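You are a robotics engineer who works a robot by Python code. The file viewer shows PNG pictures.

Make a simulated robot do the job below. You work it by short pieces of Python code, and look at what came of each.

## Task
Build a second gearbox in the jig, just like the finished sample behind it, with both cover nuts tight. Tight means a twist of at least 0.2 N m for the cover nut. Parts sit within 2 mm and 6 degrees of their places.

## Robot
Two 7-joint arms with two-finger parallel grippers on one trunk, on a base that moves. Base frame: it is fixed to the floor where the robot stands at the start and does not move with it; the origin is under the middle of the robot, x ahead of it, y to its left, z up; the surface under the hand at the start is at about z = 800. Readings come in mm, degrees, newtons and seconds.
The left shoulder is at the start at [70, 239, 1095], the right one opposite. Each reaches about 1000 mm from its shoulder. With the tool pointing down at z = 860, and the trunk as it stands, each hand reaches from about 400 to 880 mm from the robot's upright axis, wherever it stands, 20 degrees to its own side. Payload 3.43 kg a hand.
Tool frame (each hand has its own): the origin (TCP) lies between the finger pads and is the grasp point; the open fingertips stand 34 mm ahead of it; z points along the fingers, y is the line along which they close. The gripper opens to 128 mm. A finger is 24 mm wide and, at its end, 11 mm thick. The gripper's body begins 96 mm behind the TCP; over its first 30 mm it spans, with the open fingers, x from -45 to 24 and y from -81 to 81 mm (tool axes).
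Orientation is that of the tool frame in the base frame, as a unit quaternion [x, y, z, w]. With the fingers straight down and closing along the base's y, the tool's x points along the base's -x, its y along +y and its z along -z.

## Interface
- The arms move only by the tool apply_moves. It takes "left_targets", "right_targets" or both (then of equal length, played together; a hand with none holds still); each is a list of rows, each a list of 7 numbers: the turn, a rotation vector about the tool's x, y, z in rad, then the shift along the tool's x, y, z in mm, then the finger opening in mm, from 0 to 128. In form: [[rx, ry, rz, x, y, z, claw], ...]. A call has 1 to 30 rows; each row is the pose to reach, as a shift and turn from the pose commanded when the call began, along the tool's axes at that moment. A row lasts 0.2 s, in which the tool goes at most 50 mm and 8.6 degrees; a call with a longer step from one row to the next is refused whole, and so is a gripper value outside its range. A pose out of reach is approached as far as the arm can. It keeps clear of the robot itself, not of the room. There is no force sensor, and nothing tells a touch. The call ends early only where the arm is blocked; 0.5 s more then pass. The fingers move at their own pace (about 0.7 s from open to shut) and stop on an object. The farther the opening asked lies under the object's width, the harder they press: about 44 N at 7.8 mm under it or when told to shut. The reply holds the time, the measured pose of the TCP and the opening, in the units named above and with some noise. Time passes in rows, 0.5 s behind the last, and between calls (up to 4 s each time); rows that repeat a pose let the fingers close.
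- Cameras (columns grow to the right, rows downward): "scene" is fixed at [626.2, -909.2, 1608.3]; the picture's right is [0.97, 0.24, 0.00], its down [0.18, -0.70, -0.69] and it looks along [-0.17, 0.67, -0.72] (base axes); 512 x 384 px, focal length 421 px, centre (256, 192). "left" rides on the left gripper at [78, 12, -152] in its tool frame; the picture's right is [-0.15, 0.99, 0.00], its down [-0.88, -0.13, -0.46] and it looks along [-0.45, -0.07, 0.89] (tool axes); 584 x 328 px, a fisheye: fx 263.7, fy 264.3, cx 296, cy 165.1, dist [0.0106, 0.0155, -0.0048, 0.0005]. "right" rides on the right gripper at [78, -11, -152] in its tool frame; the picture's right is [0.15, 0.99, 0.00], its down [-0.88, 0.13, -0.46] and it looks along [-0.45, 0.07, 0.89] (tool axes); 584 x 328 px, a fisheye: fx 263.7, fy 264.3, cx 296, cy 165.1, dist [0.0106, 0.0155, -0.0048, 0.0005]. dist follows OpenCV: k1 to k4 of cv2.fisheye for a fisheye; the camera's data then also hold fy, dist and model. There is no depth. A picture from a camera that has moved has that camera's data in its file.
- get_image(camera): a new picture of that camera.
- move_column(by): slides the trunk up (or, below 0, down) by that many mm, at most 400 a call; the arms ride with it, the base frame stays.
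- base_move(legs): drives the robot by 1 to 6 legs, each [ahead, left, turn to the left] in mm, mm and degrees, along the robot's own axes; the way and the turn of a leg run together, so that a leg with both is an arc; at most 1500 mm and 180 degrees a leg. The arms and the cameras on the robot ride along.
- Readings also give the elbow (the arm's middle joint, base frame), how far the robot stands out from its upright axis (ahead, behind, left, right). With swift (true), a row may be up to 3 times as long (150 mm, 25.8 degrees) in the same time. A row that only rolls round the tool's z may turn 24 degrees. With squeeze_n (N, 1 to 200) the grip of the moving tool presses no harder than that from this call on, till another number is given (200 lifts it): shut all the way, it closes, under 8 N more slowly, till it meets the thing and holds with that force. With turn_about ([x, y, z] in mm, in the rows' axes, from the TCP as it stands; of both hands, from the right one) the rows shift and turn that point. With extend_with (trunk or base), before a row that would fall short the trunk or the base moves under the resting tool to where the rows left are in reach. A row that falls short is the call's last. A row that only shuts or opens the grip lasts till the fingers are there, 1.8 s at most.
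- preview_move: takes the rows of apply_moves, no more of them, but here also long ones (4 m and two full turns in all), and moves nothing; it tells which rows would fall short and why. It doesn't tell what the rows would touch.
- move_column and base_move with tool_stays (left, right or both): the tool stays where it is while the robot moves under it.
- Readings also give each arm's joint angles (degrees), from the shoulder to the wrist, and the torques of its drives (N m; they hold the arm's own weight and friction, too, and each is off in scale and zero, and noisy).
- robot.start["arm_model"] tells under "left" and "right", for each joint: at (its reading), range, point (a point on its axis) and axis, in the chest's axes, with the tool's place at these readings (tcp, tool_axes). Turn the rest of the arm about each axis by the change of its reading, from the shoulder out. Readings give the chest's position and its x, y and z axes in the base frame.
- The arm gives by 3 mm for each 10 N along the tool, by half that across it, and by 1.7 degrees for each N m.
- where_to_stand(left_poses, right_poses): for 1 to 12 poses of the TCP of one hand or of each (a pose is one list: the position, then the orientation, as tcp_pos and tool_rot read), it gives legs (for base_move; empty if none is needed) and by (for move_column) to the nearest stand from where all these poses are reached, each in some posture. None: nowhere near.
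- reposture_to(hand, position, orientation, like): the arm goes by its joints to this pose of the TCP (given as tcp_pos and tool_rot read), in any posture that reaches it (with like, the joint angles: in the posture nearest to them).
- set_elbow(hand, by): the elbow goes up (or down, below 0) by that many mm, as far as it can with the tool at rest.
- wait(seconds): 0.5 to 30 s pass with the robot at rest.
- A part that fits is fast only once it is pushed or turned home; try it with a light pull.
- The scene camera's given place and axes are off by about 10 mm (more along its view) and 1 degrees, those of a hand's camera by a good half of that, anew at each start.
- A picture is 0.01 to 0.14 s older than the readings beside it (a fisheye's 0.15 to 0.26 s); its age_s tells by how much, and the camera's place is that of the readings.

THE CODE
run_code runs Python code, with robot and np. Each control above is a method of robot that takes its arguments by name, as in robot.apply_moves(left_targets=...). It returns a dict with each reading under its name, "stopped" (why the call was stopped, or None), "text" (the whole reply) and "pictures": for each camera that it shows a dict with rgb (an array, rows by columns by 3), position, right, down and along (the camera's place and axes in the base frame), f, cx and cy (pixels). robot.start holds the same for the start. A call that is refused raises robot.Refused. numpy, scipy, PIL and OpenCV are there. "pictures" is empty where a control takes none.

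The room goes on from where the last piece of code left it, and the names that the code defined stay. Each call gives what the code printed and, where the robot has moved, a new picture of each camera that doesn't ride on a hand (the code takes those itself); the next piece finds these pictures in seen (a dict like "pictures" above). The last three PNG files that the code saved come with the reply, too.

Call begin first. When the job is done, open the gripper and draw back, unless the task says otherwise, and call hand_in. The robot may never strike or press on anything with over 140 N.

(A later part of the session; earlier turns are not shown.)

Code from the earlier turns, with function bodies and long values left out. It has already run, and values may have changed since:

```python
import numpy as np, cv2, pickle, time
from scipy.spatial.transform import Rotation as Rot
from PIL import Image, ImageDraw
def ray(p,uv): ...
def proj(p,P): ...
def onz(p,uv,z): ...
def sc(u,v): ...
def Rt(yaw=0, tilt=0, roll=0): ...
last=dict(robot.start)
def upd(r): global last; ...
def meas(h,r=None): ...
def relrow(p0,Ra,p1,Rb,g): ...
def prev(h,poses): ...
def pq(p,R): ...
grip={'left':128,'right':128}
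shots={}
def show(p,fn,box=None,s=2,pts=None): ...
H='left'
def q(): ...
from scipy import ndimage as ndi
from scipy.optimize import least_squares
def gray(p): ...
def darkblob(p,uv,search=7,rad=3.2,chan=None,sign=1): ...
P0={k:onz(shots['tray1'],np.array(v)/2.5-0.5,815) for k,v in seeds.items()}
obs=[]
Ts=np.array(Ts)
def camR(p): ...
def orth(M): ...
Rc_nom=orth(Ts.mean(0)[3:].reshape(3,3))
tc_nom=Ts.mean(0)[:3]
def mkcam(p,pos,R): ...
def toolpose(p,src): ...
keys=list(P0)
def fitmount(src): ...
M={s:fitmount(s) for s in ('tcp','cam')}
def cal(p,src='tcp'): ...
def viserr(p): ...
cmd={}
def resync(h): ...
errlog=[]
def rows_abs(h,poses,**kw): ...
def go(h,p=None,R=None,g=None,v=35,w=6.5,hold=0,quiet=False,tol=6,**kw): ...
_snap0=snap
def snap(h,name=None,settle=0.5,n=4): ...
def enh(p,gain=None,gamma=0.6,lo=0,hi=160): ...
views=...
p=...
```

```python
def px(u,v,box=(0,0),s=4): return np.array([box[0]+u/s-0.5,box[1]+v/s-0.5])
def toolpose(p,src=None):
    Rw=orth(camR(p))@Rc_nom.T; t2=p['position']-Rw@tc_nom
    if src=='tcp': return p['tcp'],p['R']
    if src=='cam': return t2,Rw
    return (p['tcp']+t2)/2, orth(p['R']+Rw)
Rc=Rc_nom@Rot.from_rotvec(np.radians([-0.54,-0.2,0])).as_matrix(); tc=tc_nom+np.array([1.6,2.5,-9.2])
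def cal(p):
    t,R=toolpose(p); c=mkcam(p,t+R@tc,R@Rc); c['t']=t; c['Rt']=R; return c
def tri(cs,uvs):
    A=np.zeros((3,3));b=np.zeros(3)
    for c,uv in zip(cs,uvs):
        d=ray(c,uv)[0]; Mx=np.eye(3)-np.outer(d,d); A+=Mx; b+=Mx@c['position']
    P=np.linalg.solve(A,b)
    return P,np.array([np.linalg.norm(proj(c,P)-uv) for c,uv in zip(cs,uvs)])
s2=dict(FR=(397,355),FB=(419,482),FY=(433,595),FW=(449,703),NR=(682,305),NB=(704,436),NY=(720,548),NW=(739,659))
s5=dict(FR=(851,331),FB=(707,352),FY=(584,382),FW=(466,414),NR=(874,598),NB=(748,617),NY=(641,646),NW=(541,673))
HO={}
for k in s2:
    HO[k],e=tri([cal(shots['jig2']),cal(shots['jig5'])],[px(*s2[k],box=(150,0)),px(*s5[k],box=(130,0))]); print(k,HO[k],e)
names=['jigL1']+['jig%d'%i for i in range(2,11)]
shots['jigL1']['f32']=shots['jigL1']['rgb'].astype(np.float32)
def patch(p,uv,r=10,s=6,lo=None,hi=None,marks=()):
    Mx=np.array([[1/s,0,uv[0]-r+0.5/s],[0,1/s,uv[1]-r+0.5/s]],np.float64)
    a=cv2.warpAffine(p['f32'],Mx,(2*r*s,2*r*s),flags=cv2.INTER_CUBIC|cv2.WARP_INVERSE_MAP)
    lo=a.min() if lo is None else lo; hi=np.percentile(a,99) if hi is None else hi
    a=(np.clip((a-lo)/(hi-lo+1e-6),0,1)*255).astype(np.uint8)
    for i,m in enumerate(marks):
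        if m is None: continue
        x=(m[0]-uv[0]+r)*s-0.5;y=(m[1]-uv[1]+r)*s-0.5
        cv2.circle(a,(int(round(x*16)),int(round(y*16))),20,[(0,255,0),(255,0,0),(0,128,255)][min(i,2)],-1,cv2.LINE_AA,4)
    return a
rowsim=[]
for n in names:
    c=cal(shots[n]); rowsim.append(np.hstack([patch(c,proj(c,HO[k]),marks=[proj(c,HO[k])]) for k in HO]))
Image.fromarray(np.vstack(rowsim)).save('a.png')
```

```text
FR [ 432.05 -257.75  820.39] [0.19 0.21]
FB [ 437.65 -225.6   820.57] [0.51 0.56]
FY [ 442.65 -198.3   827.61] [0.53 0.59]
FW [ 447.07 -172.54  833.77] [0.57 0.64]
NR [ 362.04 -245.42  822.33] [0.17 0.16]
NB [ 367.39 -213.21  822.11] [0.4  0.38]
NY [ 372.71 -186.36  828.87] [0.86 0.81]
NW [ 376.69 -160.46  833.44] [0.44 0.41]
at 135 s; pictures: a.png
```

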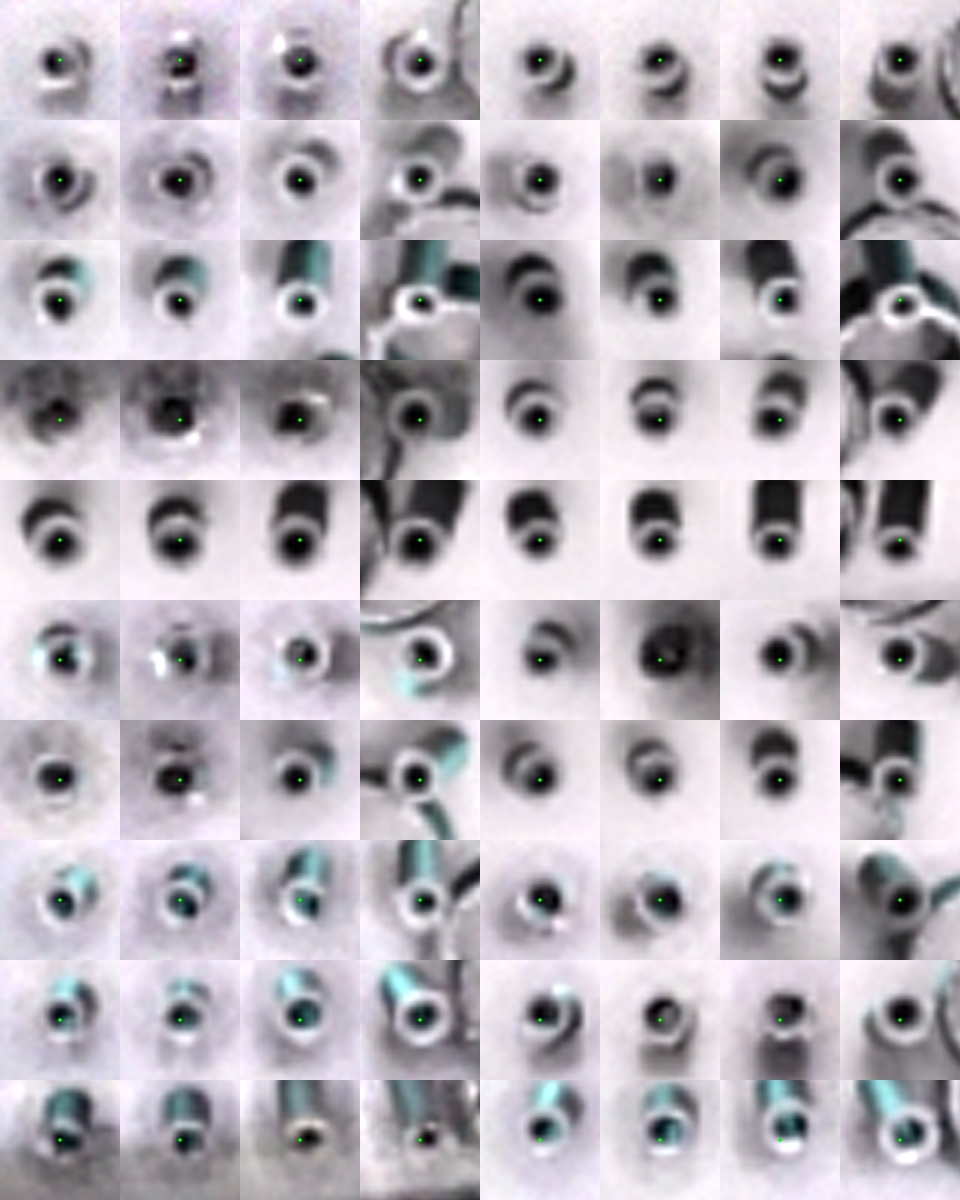

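```python
def dogmin(I,uv,search=2,s1=1.0,s2=2.2):
    u,v=int(round(uv[0])),int(round(uv[1])); m=search+10
    if u<m or v<m or u>583-m or v>327-m: return None
    sub=I[v-m:v+m+1,u-m:u+m+1]
    D=ndi.gaussian_filter(sub,s1)-ndi.gaussian_filter(sub,s2)
    g=np.arange(-search,search+.01,0.05)
    yy,xx=np.meshgrid(g+uv[1]-v+m,g+uv[0]-u+m,indexing='ij')
    Z=ndi.map_coordinates(D,[yy,xx],order=3)
    j,i=np.unravel_index(Z.argmin(),Z.shape)
    if min(i,j)==0 or max(i,j)==len(g)-1: return None
    return np.array([uv[0]+g[i],uv[1]+g[j]]),-Z.min()
obs2=[]
for n in names:
    c=cal(shots[n]); I=np.log(gray(c)+5)
    for k in HO:
        b=dogmin(I,proj(c,HO[k]))
        if b and b[1]>0.02: obs2.append((n,k,b[0]))
print(len(obs2))
def BA(allobs,Pinit,sig,fixmount=False,sp=0.45,sr=0.07,fitf=False):
    ks=sorted({o[1] for o in allobs}); vs=sorted({o[0] for o in allobs})
    base={n:toolpose(shots[n]) for n in vs}
    byv={n:[o for o in allobs if o[0]==n] for n in vs}
    def unpack(x):
        Rc_=Rc@Rot.from_rotvec(x[:3]/100).as_matrix(); tc_=tc+x[3:6]
        P=x[7:7+3*len(ks)].reshape(-1,3); V=x[7+3*len(ks):].reshape(-1,6)
        return Rc_,tc_,P,V
    def res(x):
        Rc_,tc_,P,V=unpack(x); out=[]
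        for n,vv in zip(vs,V):
            t,R=base[n]; t=t+vv[:3]; R=Rot.from_rotvec(np.radians(vv[3:])).as_matrix()@R
            c=mkcam(shots[n],t+R@tc_,R@Rc_); c['f']=c['f']*(1+x[6]/100); c['fy']=c['fy']*(1+x[6]/100)
            o=byv[n]
            out.append(((proj(c,P[[ks.index(a[1]) for a in o]])-np.array([a[2] for a in o]))/np.array([sig(a[1]) for a in o])[:,None]).ravel())
        out.append((V/np.array([sp]*3+[sr]*3)).ravel())
        out.append(x[:6]*(1e3 if fixmount else 1e-2)); out.append([x[6]*(1 if fitf else 1e3)])
        return np.concatenate(out)
    x0=np.r_[np.zeros(7),np.ravel([Pinit[k] for k in ks]),np.zeros(6*len(vs))]
    s=least_squares(res,x0,loss='soft_l1',f_scale=1.5,x_scale='jac')
    Rc_,tc_,P,V=unpack(s.x); cov=np.linalg.inv(s.jac.T@s.jac)
    print('rms',np.sqrt(np.mean(s.fun[:2*len(allobs)]**2)),'dmount',np.degrees(s.x[:3]/100),tc_,'f%',s.x[6],'sd',np.sqrt(np.diag(cov))[:7],'V sd',V.std(0))
    return Rc_,tc_,dict(zip(ks,P)),dict(zip(vs,V))
Pin={**M['tcp'][2],**HO}
sig=lambda k: 0.12 if k in P0 else 0.25
_=BA(obs+obs2,Pin,sig,fitf=True)
Rc,tc,PP,VV=BA(obs+obs2,Pin,sig)
for k in PP: print(k,PP[k])
print(Rc,tc)
```

```text
76
rms 0.9696000310174365 dmount [ 0.19 -0.16 -0.09] [  78.2    14.86 -161.7 ] f% -0.06841183546157746 sd [0.12 0.2  0.41 0.72 0.49 1.56 0.51] V sd [0.42 0.39 0.35 0.01 0.01 0.03]
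rms 0.9698568528714075 dmount [ 0.19 -0.16 -0.08] [  78.24   14.88 -161.77] f% -2.6456359181692483e-07 sd [0.12 0.2  0.4  0.62 0.48 1.48 0.  ] V sd [0.41 0.39 0.35 0.01 0.01 0.03]
B1 [413.6  146.99 817.63]
B2 [562.32 -22.72 818.21]
FB [ 437.88 -225.21  821.7 ]
FR [ 432.19 -257.74  821.21]
FW [ 447.4  -171.9   833.94]
FY [ 442.95 -197.58  827.9 ]
NB [ 366.6  -212.76  821.24]
NR [ 361.42 -245.3   821.22]
NW [ 376.48 -159.84  834.5 ]
NY [ 371.87 -185.18  827.6 ]
W1 [500.65 110.03 818.15]
W2 [495.88  -7.96 818.03]
Y1 [416.92  -2.55 817.95]
Y2 [513.96  46.59 817.79]
[[-0.15 -0.88 -0.46]
 [ 0.99 -0.13 -0.07]
 [ 0.01 -0.46  0.89]] [  78.24   14.88 -161.77]
at 135 s; pictures: none, as the robot has not moved
```

```python
go(H,(385,-205,950),Rt(-11,0))
go(H,(330,-420,950),Rt(-11,0))
views=[((310,-420,900),Rt(-11,-10)),((330,-410,895),Rt(79,10)),((322,-450,890),Rt(79,-20)),((345,-420,890),Rt(169,-20)),((325,-425,895),Rt(235,5))]
for i,(pp,RR) in enumerate(views):
    go(H,pp,RR); p=snap(H,'pin%d'%(i+2))
go(H,(520,-590,920),Rt(169,0))
for g in (128,90,50,20,0):
    go(H,g=g,hold=1); p=snap(H,'fing%d'%g)
im=[np.array(show(shots['fing%d'%g],None,box=(190,80,410,240),s=3)) for g in (128,50,20,0)]
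Image.fromarray(np.vstack([np.hstack(im[:2]),np.hstack(im[2:])])).save('c.png')
show(shots['pin4'],'a.png',box=(150,0,450,240),s=4)
show(shots['pin5'],'b.png',box=(150,0,450,240),s=4)
```

```text
left at [ 382.8 -205.9  950.5] err [-2.2 -0.9  0.5] ang [0.   0.   0.22] w 127.9
left at [ 330.4 -418.7  949.5] err [ 0.4  1.3 -0.5] ang [ 0.11 -0.01  0.33] w 127.9
left at [ 308.4 -418.1  900.6] err [-1.6  1.9  0.6] ang [-0.41  0.13  0.02] w 127.9
left at [ 329.6 -409.6  893.9] err [-0.4  0.4 -1.1] ang [-0.02  0.08 -0.25] w 127.9
left at [ 321.7 -449.5  890.3] err [-0.3  0.5  0.3] ang [ 0.07  0.2  -0.01] w 127.9
left at [ 346.2 -419.5  890.1] err [1.2 0.5 0.1] ang [0.09 0.24 0.15] w 127.9
left at [ 325.  -425.3  894.3] err [ 0.  -0.3 -0.7] ang [-0.05 -0.2   0.07] w 127.9
left at [ 519.5 -590.2  918.9] err [-0.5 -0.2 -1.1] ang [-0.21  0.25 -0.02] w 127.9
left at [ 519.7 -590.3  918.9] err [-0.3 -0.3 -1.1] ang [-0.22  0.14  0.09] w 127.9
left at [ 519.5 -590.7  918.8] err [-0.5 -0.7 -1.2] ang [-0.22  0.14  0.09] w 90.2
left at [ 521.  -588.   919.5] err [ 1.   2.  -0.5] ang [-0.09  0.24  0.09] w 49.9
left at [ 519.9 -588.7  920.4] err [-0.1  1.3  0.4] ang [-0.09  0.24  0.09] w 20.2
left at [ 519.9 -588.7  920. ] err [-0.1  1.3  0. ] ang [0.02 0.23 0.1 ] w 0.0
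at 164 s; pictures: scene, c.png, a.png, b.png
```

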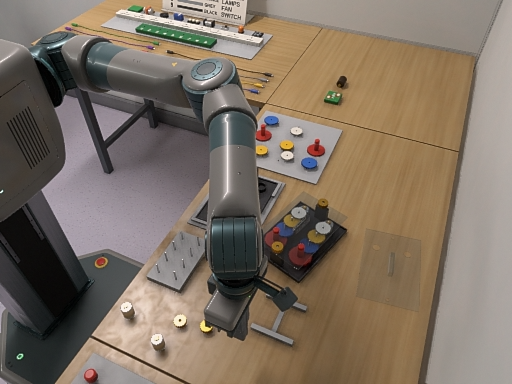

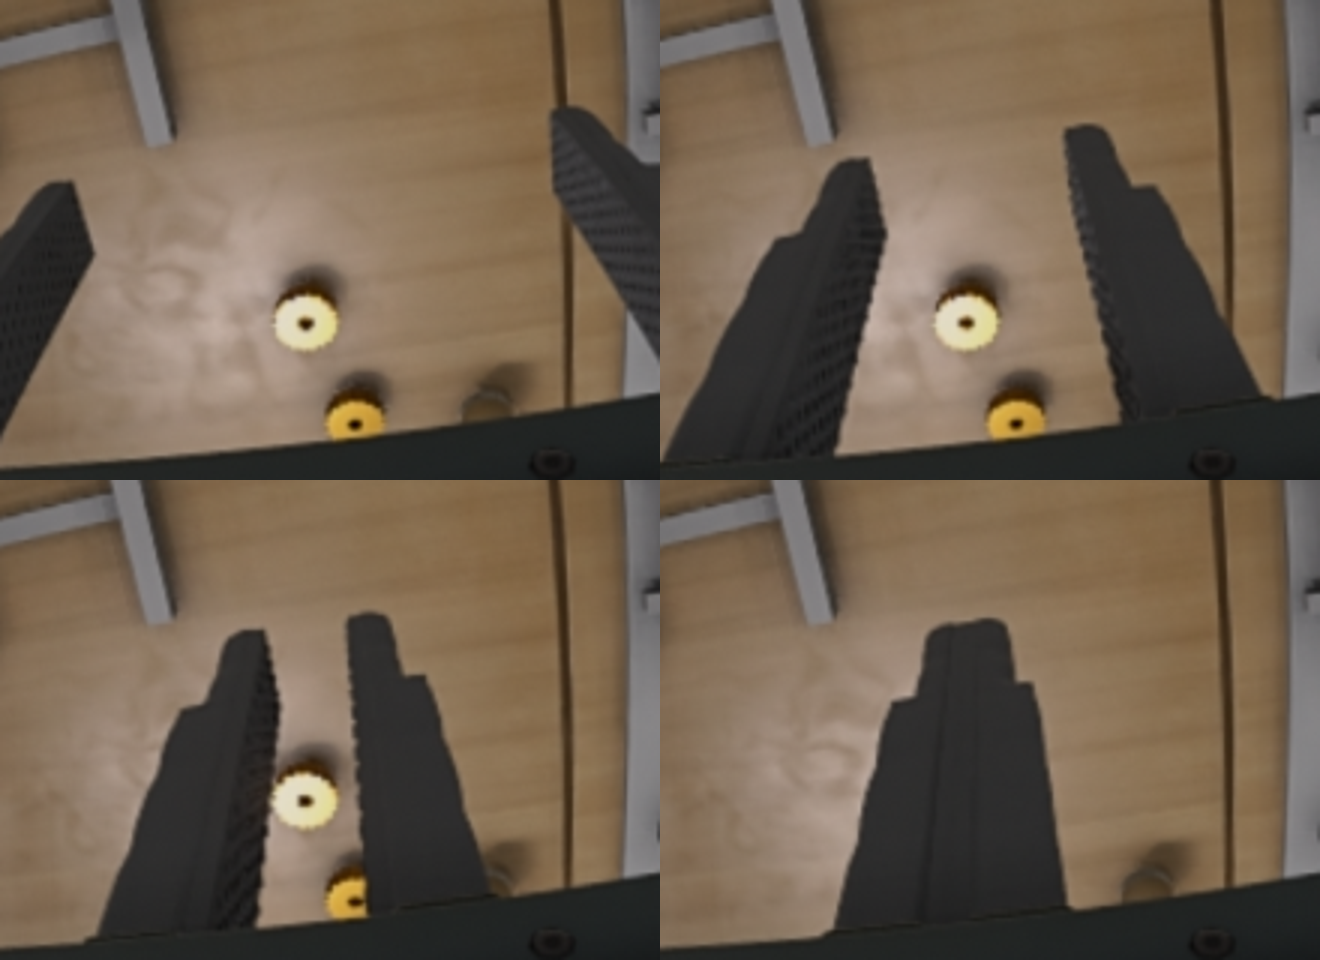

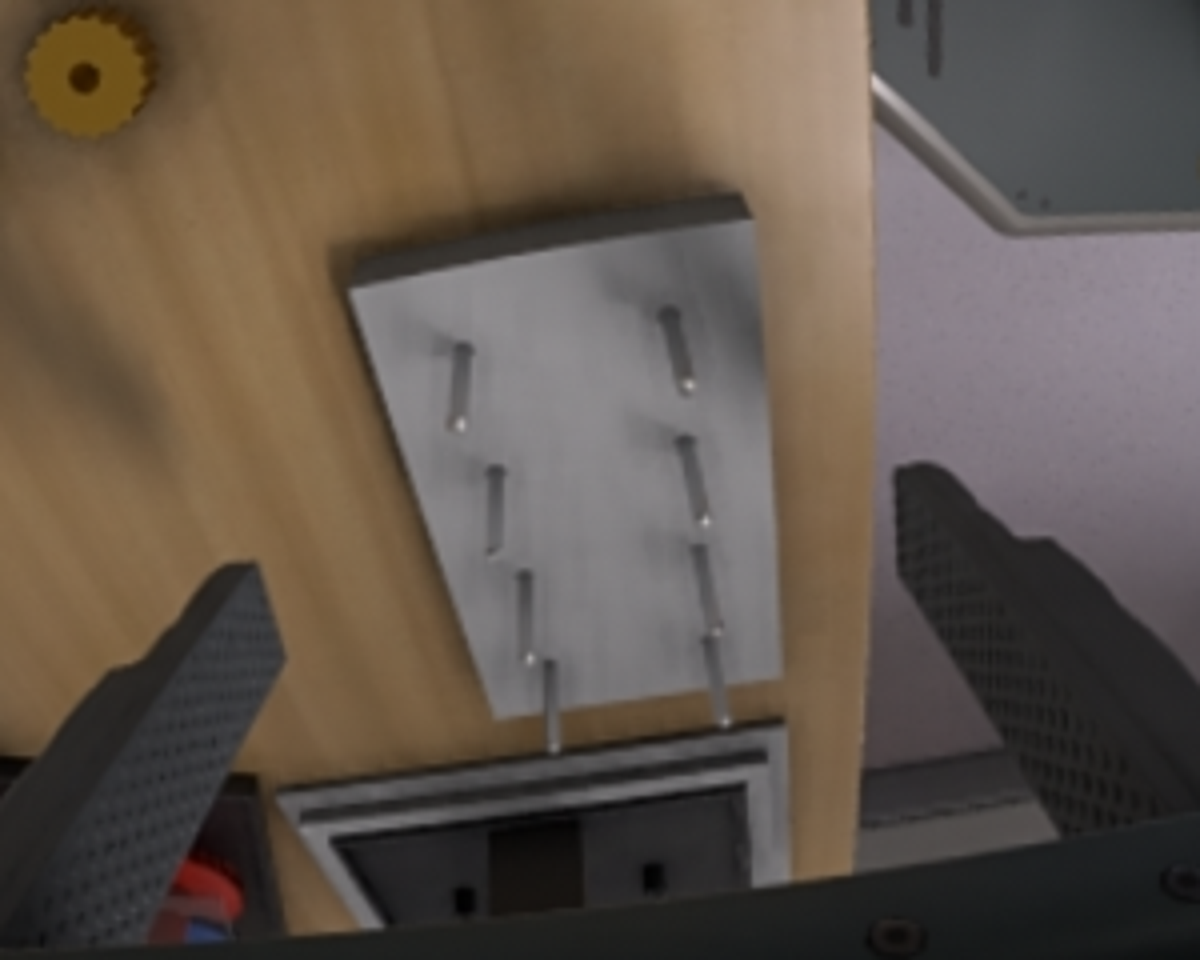

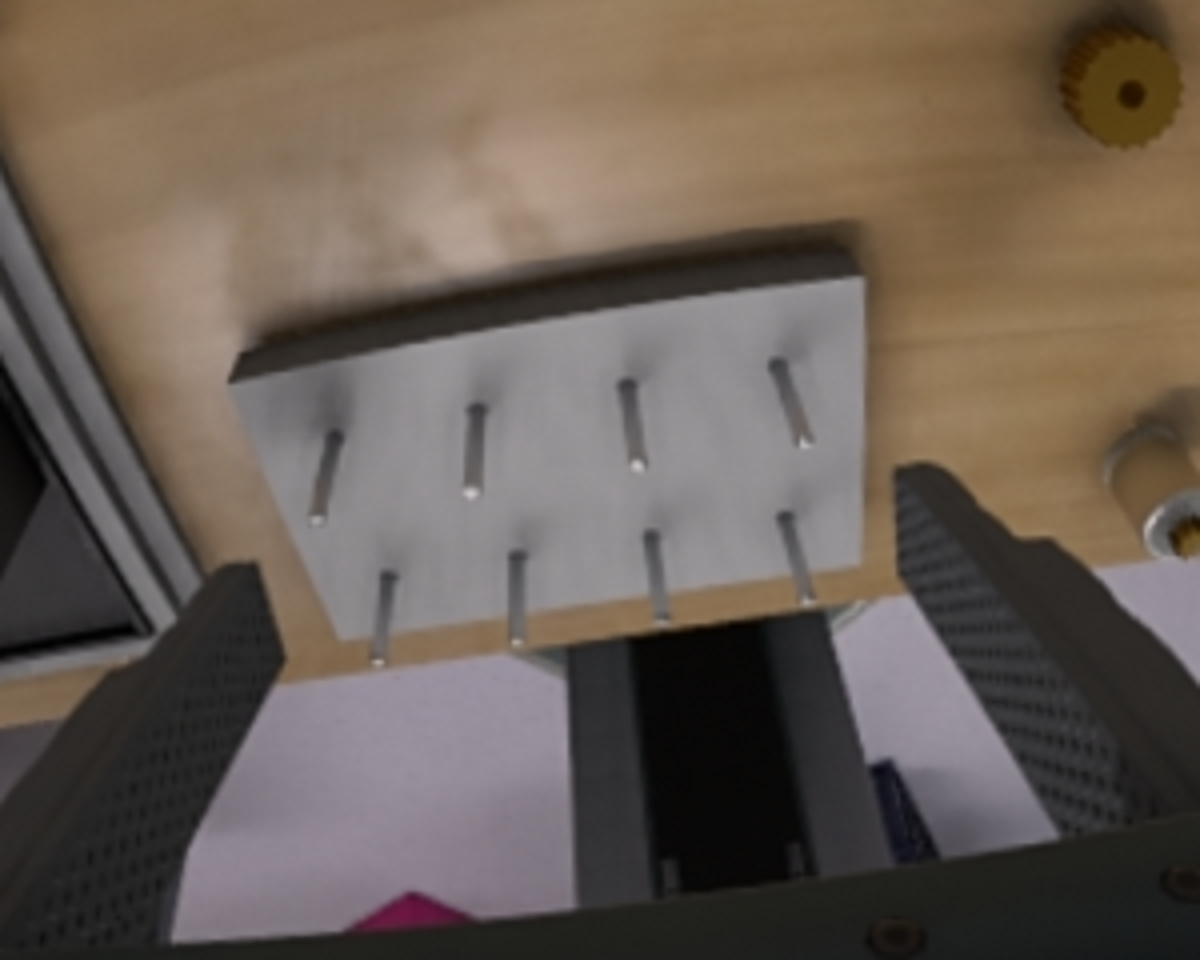

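```python
a4=dict(F0=((463,347),(457,425)),F1=((496,469),(493,550)),F2=((524,574),(528,660)),F3=((549,663),(554,748)),N0=((668,312),(687,386)),N1=((685,439),(704,521)),N2=((698,548),(715,632)),N3=((711,641),(724,722)))
a5=dict(F0=((777,363),(806,440)),F1=((626,384),(639,464)),F2=((477,408),(472,491)),F3=((335,435),(317,518)),N0=((785,516),(808,600)),N1=((651,535),(662,618)),N2=((517,555),(516,640)),N3=((389,576),(378,660)))
PIN={}
cs=[cal(shots['pin4']),cal(shots['pin5'])]
for k in a4:
    b,e1=tri(cs,[px(*a4[k][0],box=(150,0)),px(*a5[k][0],box=(150,0))])
    t,e2=tri(cs,[px(*a4[k][1],box=(150,0)),px(*a5[k][1],box=(150,0))])
    PIN[k]=(b,t); print(k,b,t,t-b,e1,e2)
# fingertips in tool frame
TC=mkcam(shots['fing0'],tc,Rc)
def tipfit():
    o=[((73,181),-128/2,1),((94,253),-128/2,-1),((552,108),64,1),((552,188),64,-1),((869-660,157),-25,1),((887-660,234),-25,-1),((1064-660,128),25,1),((263,629-480),-10.1,1),((347,617-480),10.1,1)]
    def res(x): return np.ravel([proj(TC,(x[0]+s*x[3],x[1]+y,x[2]))-px(*uv,box=(190,80),s=3) for uv,y,s in o])
    s=least_squares(res,[0,0,34,11]); print(s.x,s.fun)
tipfit()
rowsim=[]
for n in ['pin%d'%i for i in range(2,7)]:
    c=cal(shots[n]); rowsim.append(np.hstack([patch(c,proj(c,(PIN[k][0]+PIN[k][1])/2),r=18,s=4,marks=[proj(c,PIN[k][0]),proj(c,PIN[k][1])]) for k in PIN]))
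Image.fromarray(np.vstack(rowsim)).save('a.png')
```

```text
F0 [ 337.46 -469.14  812.44] [ 337.46 -469.31  842.93] [-0.   -0.17 30.49] [0.47 0.45] [0.17 0.17]
F1 [ 343.42 -435.24  812.41] [ 343.31 -435.74  842.61] [-0.1  -0.5  30.21] [0.54 0.57] [0.77 0.83]
F2 [ 349.53 -401.56  812.76] [ 349.   -401.25  842.95] [-0.53  0.31 30.19] [0.46 0.52] [0.3  0.35]
F3 [ 355.34 -367.94  813.15] [ 354.97 -367.85  843.38] [-0.37  0.09 30.23] [0.32 0.39] [0.09 0.12]
N0 [ 292.87 -461.57  812.85] [ 292.58 -461.47  843.05] [-0.29  0.1  30.2 ] [0.62 0.53] [0.64 0.53]
N1 [ 298.71 -427.72  812.9 ] [ 298.49 -427.4   842.59] [-0.22  0.32 29.69] [0.56 0.52] [0.19 0.17]
N2 [ 304.76 -393.8   813.09] [ 304.57 -393.47  842.89] [-0.18  0.34 29.81] [0.48 0.48] [0.38 0.38]
N3 [ 310.26 -359.91  813.4 ] [ 310.48 -360.    842.97] [ 0.22 -0.09 29.57] [0.09 0.09] [0.32 0.34]
[ 1.84  0.23 29.95 11.17] [-0.56 -0.84 -0.43 -0.44 -0.29  1.13  0.6   0.82  0.47 -0.29  0.04 -0.33 -0.46  0.39  1.25 -0.41 -0.76 -0.06]
at 164 s; pictures: a.png
```

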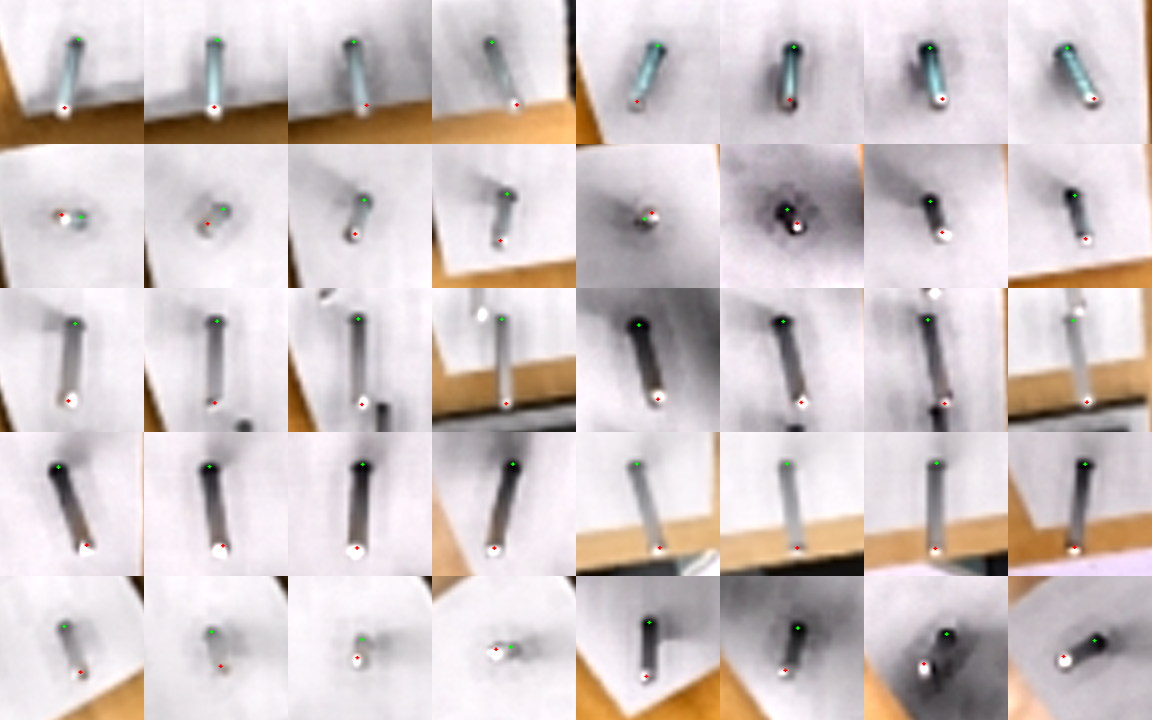

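```python
c=cal(shots['fing128'])
nutA=onz(c,px(306,323,box=(190,80),s=3),814); nutB=onz(c,px(355,424,box=(190,80),s=3),814); print(nutA,nutB)
spot=np.array([470,-510.])
go(H,(*spot,900),Rt(169,0),g=10)
go(H,(*spot,846),v=15)
tq=lambda: np.array(last[H+'_joint torques'])
rec=[]
for z in np.arange(844,826,-1.0):
    go(H,(*spot,z),quiet=True,tol=20)
    p=snap(H,n=2,settle=0); c=cal(p)
    b=darkblob(c,proj(c,nutA),search=6,rad=4.5)
    rec.append((z,c['t'][2]))
    print(z,p['tcp'][2],round(c['t'][2],1),b[0] if b else None,tq())
    if len(rec)>2 and rec[-1][1]-z>2.2 and rec[-2][1]-rec[-2][0]>1.2: break
show(p,'a.png',box=(150,0,450,240),s=4)
go(H,(*spot,880),v=15)
```

```text
[ 437.06 -556.45  814.  ] [ 381.11 -558.77  814.  ]
left at [ 470.2 -509.4  899.2] err [ 0.2  0.6 -0.8] ang [-0.01 -0.11  0.09] w 9.9
left at [ 469.8 -509.   845.2] err [-0.2  1.  -0.8] ang [ 0.11 -0.01  0.09] w 9.9
844.0 842.0 842.5 [360.52 160.54] [27.48 -0.09  6.97 -2.04  0.17 -0.36  0.61]
843.0 842.0 842.4 [361.01 161.3 ] [26.09 -0.91  7.03 -2.34  0.   -0.33  0.6 ]
842.0 841.2 841.7 [361.11 162.73] [27.1  -1.7   7.18 -1.31  0.04 -0.38  0.68]
841.0 839.7 840.7 [360.65 162.51] [28.65 -0.37  8.03 -0.91  0.18 -0.31  0.54]
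840.0 839.5 840.0 [360.54 162.48] [28.11 -2.04  7.36 -1.66  0.02 -0.45  0.71]
839.0 838.8 839.4 [360.86 163.59] [27.22 -1.49  7.45 -0.95  0.01 -0.37  0.72]
838.0 838.6 839.2 [360.8  163.81] [27.34  0.4   7.83 -1.73  0.15 -0.27  0.73]
837.0 837.7 837.8 [360.75 163.73] [28.27 -0.57  7.61 -2.1   0.04 -0.41  0.63]
836.0 835.0 834.7 [361.03 165.19] [26.03 -0.71  6.3  -1.74 -0.04 -0.43  0.86]
835.0 834.8 834.6 [361.21 165.73] [26.48 -1.17  7.3  -1.57  0.15 -0.31  0.5 ]
834.0 833.8 834.5 [361.18 165.81] [27.31 -0.08  7.97 -1.54  0.18 -0.19  0.57]
833.0 833.7 834.4 [361.49 166.59] [26.85 -1.27  6.41 -1.66  0.29 -0.35  0.58]
832.0 833.7 834.4 [361.41 166.65] [25.77 -2.01  6.89 -1.31  0.34 -0.49  0.73]
left at [ 470.6 -510.5  879.9] err [ 0.6 -0.5 -0.1] ang [ 0.11 -0.01  0.09] w 9.9
at 175 s; pictures: scene, a.png
```

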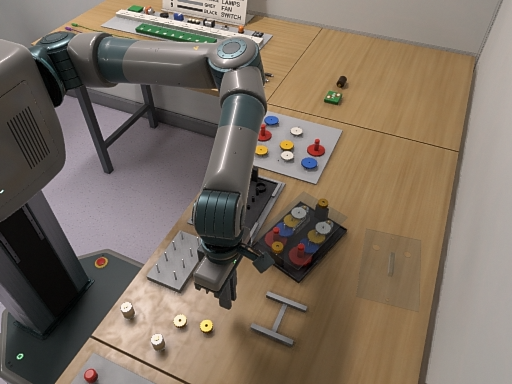

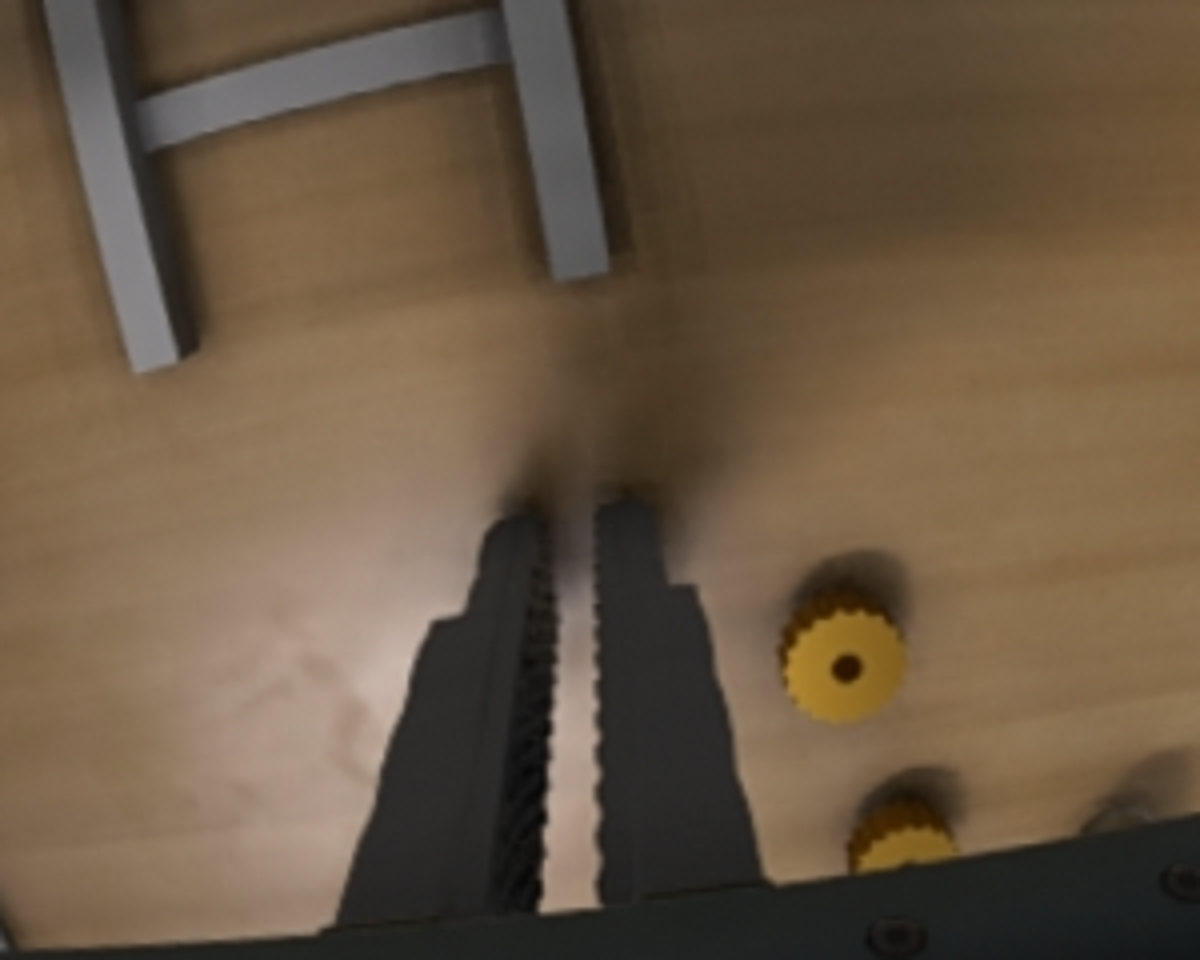

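```python
cs=[cal(shots['pin4']),cal(shots['pin5'])]
print(tri(cs,[px(349,288,box=(150,0)),px(864,278,box=(150,0))]),tri(cs,[px(356,261,box=(150,0)),px(843,241,box=(150,0))]))
go(H,(400,-590,920),Rt(169,0),g=128)
go(H,(345,-585,885),Rt(169,-15)); p=snap(H,'mot1'); print(q()); show(p,'a.png',box=(130,0,460,240),s=4)
go(H,(350,-570,900),Rt(79,5)); p=snap(H,'mot2'); print(q()); show(p,'b.png',box=(130,0,460,240),s=4)
go(H,(330,-570,900),Rt(-11,-5)); p=snap(H,'mot3'); print(q()); show(p,'c.png',box=(130,0,460,240),s=4)
```

```text
(array([ 353.63, -492.4 ,  813.54]), array([0.59, 0.57])) (array([ 354.94, -491.72,  797.39]), array([0.21, 0.21]))
left at [ 400.1 -591.4  919.4] err [ 0.1 -1.4 -0.6] ang [0.13 0.1  0.09] w 128.3
left at [ 346.1 -584.6  884.4] err [ 1.1  0.4 -0.6] ang [ 0.06 -0.11  0.11] w 128.3
[95.4, 1.0, -98.9, 85.4, -69.1, 83.5, 81.8]
left at [ 349.6 -570.2  900.4] err [-0.4 -0.2  0.4] ang [0.12 0.   0.2 ] w 128.3
[94.7, 7.2, -93.7, 101.2, -86.5, 81.1, 4.0]
left at [ 330.1 -571.3  899.4] err [ 0.1 -1.3 -0.6] ang [ 0.04  0.16 -0.03] w 128.3
[97.0, 3.7, -95.2, 104.5, -89.4, 84.6, -79.2]
at 187 s; pictures: scene, a.png, b.png, c.png
```

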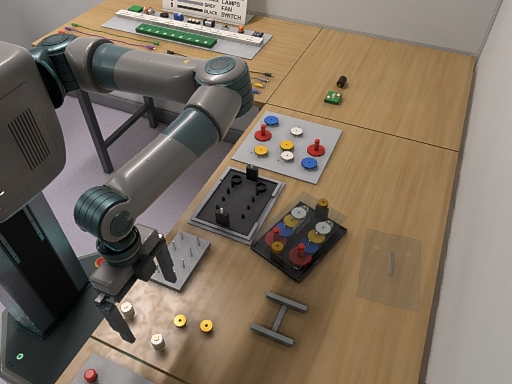

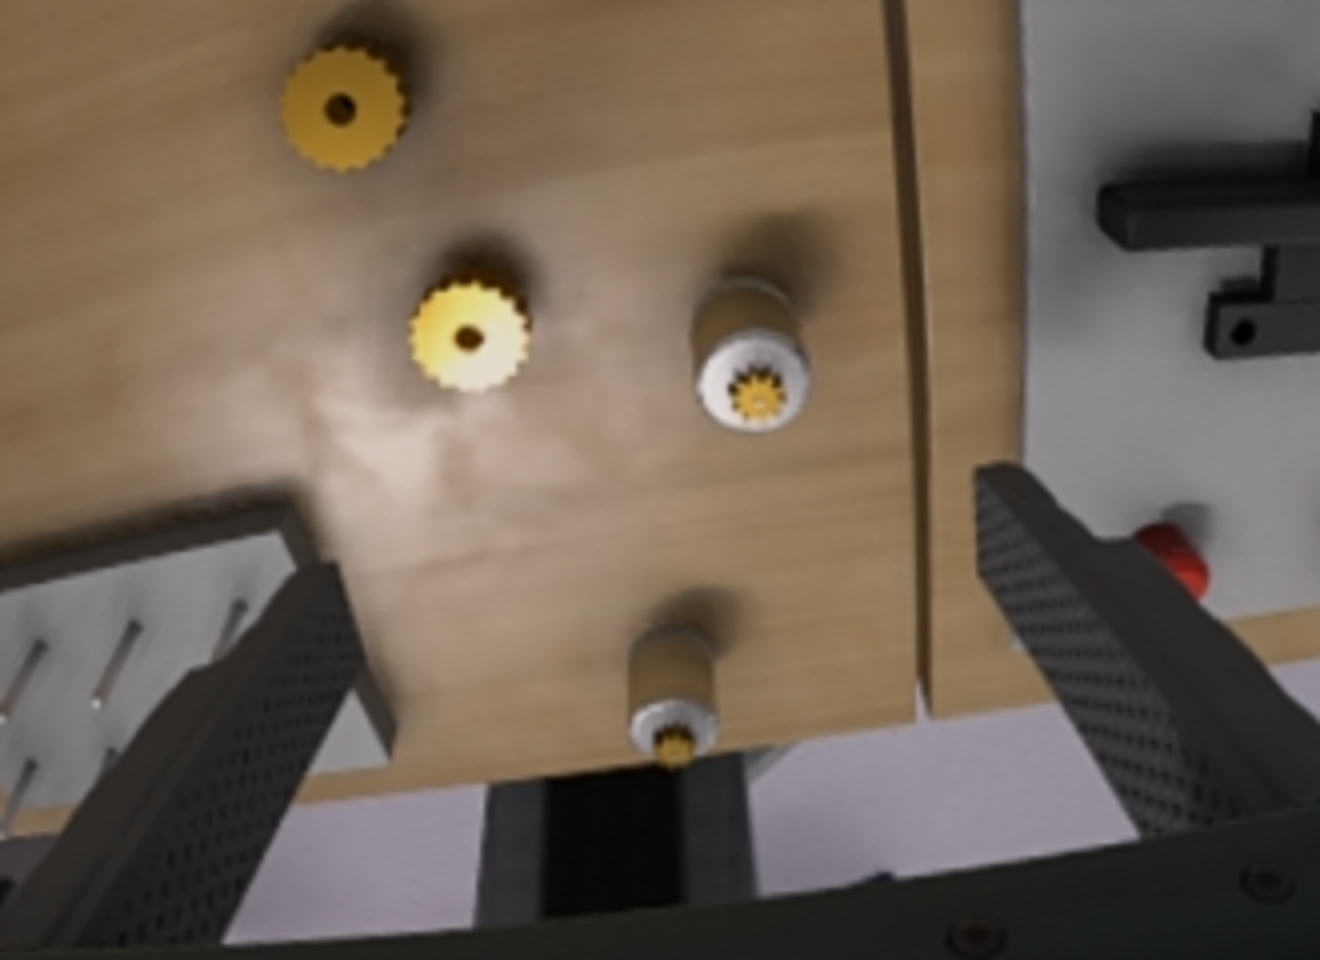

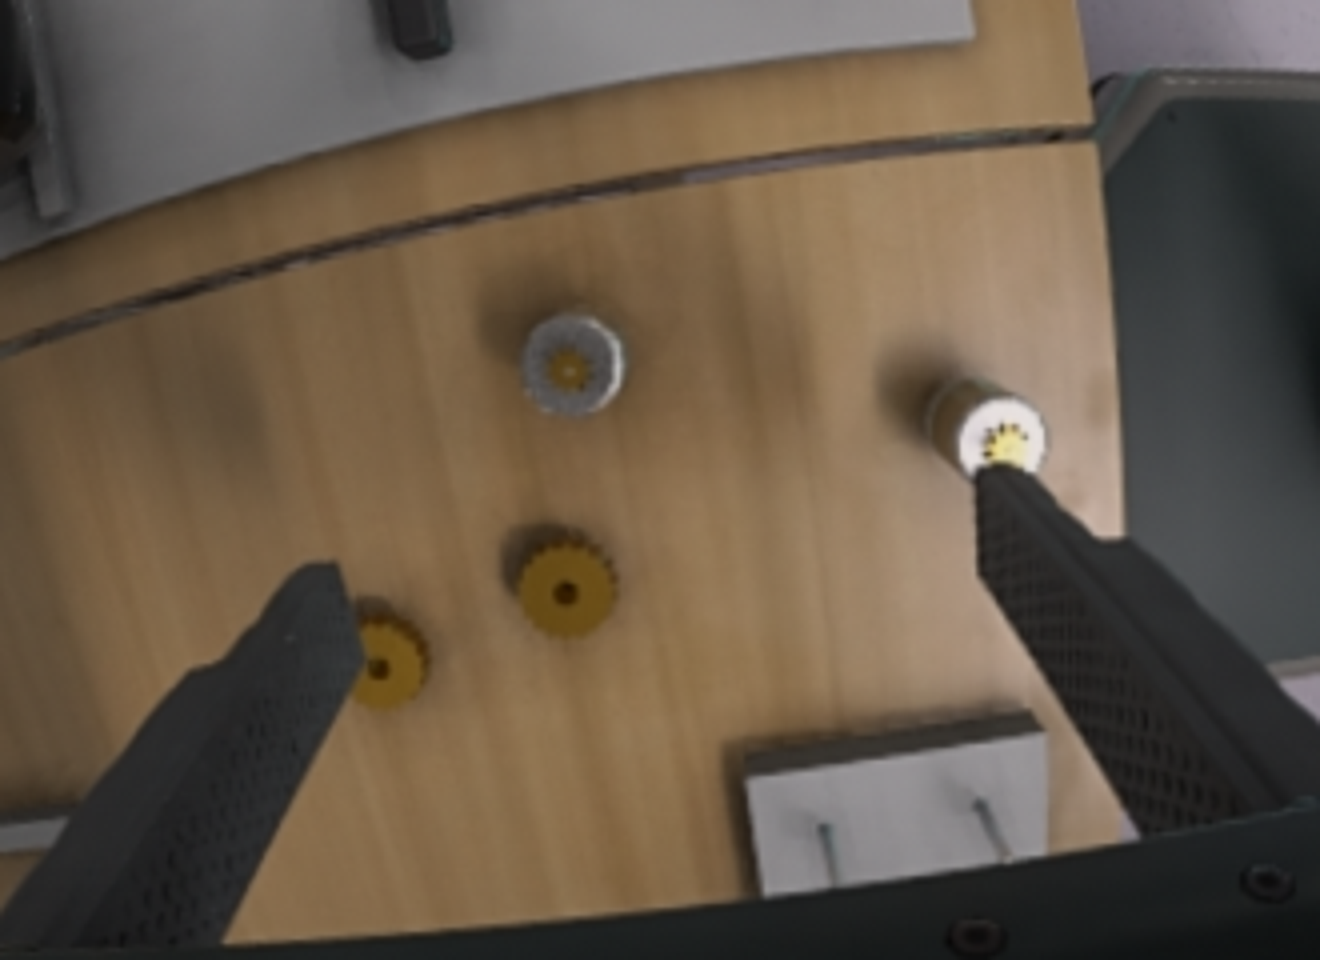

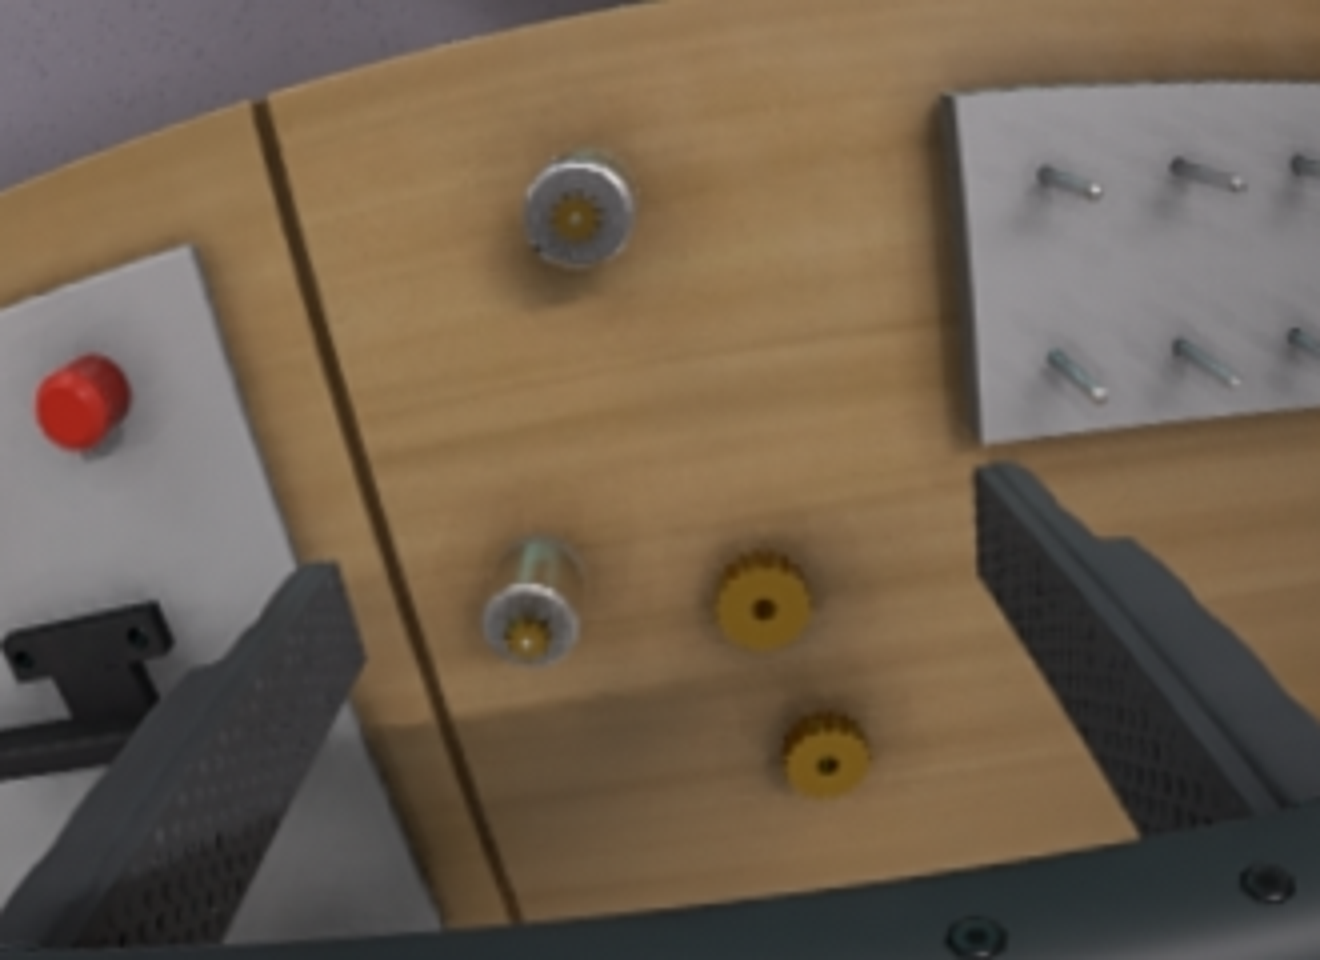

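```python
cs=[cal(shots['mot%d'%i]) for i in (1,2,3)]
B=(130,0)
OB={}
for k,v in dict(corner=[(914,722),(1095,142),(269,98)],nutA=[(340,109),(378,668),(828,765)],nutB=[(469,338),(565,594),(764,608)],m1p=[(675,749),(1010,450),(576,218)],m1b=[(673,728),(1001,439),(578,213)],m2p=[(759,402),(569,371),(527,642)],m2b=[(753,382),(574,365),(531,623)]).items():
    OB[k],e=tri(cs,[px(*a,box=B) for a in v]); print(k,OB[k],e)
print('motor dia',np.linalg.norm(onz(cs[0],px(696,382,box=B),OB['m2b'][2])-onz(cs[0],px(811,382,box=B),OB['m2b'][2])),'nut dia',np.linalg.norm(onz(cs[0],px(281,109,box=B),OB['nutA'][2])-onz(cs[0],px(404,109,box=B),OB['nutA'][2])))
go(H,(400,-500,960),Rt(-11,0))
go(H,(560,-300,960),Rt(-25,-20))
go(H,(560,-300,925),Rt(-25,-35)); p=snap(H,'sampL2'); print(q()); show(enh(p,gamma=0.8,hi=200),'a.png',box=(130,0,460,240),s=4)
go(H,(580,-300,925),Rt(65,0)); p=snap(H,'sampL3'); print(q()); show(enh(p,gamma=0.8,hi=200),'b.png',box=(130,0,460,240),s=4)
go(H,(580,-300,925),Rt(155,-10)); p=snap(H,'sampL4'); print(q()); show(enh(p,gamma=0.8,hi=200),'c.png',box=(130,0,460,240),s=4)
```

```text
corner [ 215.11 -626.29  800.21] [1.27 1.03 1.32]
nutA [ 437.31 -555.46  814.1 ] [1.57 0.32 0.98]
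nutB [ 381.23 -558.14  813.77] [1.32 0.23 1.19]
m1p [ 268.14 -564.82  836.2 ] [1.18 0.82 1.55]
m1b [ 267.97 -565.1   828.34] [1.61 1.01 1.39]
m2p [ 356.94 -612.78  837.21] [1.47 0.57 1.15]
m2b [ 356.83 -612.73  828.17] [1.72 0.72 1.13]
motor dia 23.60589942777074 nut dia 24.842260005589115
left at [ 400.3 -500.9  959.7] err [ 0.3 -0.9 -0.3] ang [ 0.01  0.11 -0.02] w 128.3
left at [ 557.5 -300.4  959.7] err [-2.5 -0.4 -0.3] ang [ 0.01 -0.05  0.26] w 128.3
left at [ 559.5 -299.3  925.5] err [-0.5  0.7  0.5] ang [-0.1   0.08  0.01] w 128.3
[92.4, 48.9, -93.4, 117.2, -119.4, 68.5, -119.3]
left at [ 581.4 -300.4  924.4] err [ 1.4 -0.4 -0.6] ang [ 0.16 -0.04  0.09] w 128.3
[90.4, 33.6, -84.5, 84.2, -90.4, 95.7, -53.2]
left at [ 580.  -299.7  924.5] err [ 0.   0.3 -0.5] ang [ 0.1  -0.15  0.07] w 128.3
[90.9, 28.8, -85.6, 73.9, -85.5, 103.2, 32.3]
at 202 s; pictures: scene, a.png, b.png, c.png
```

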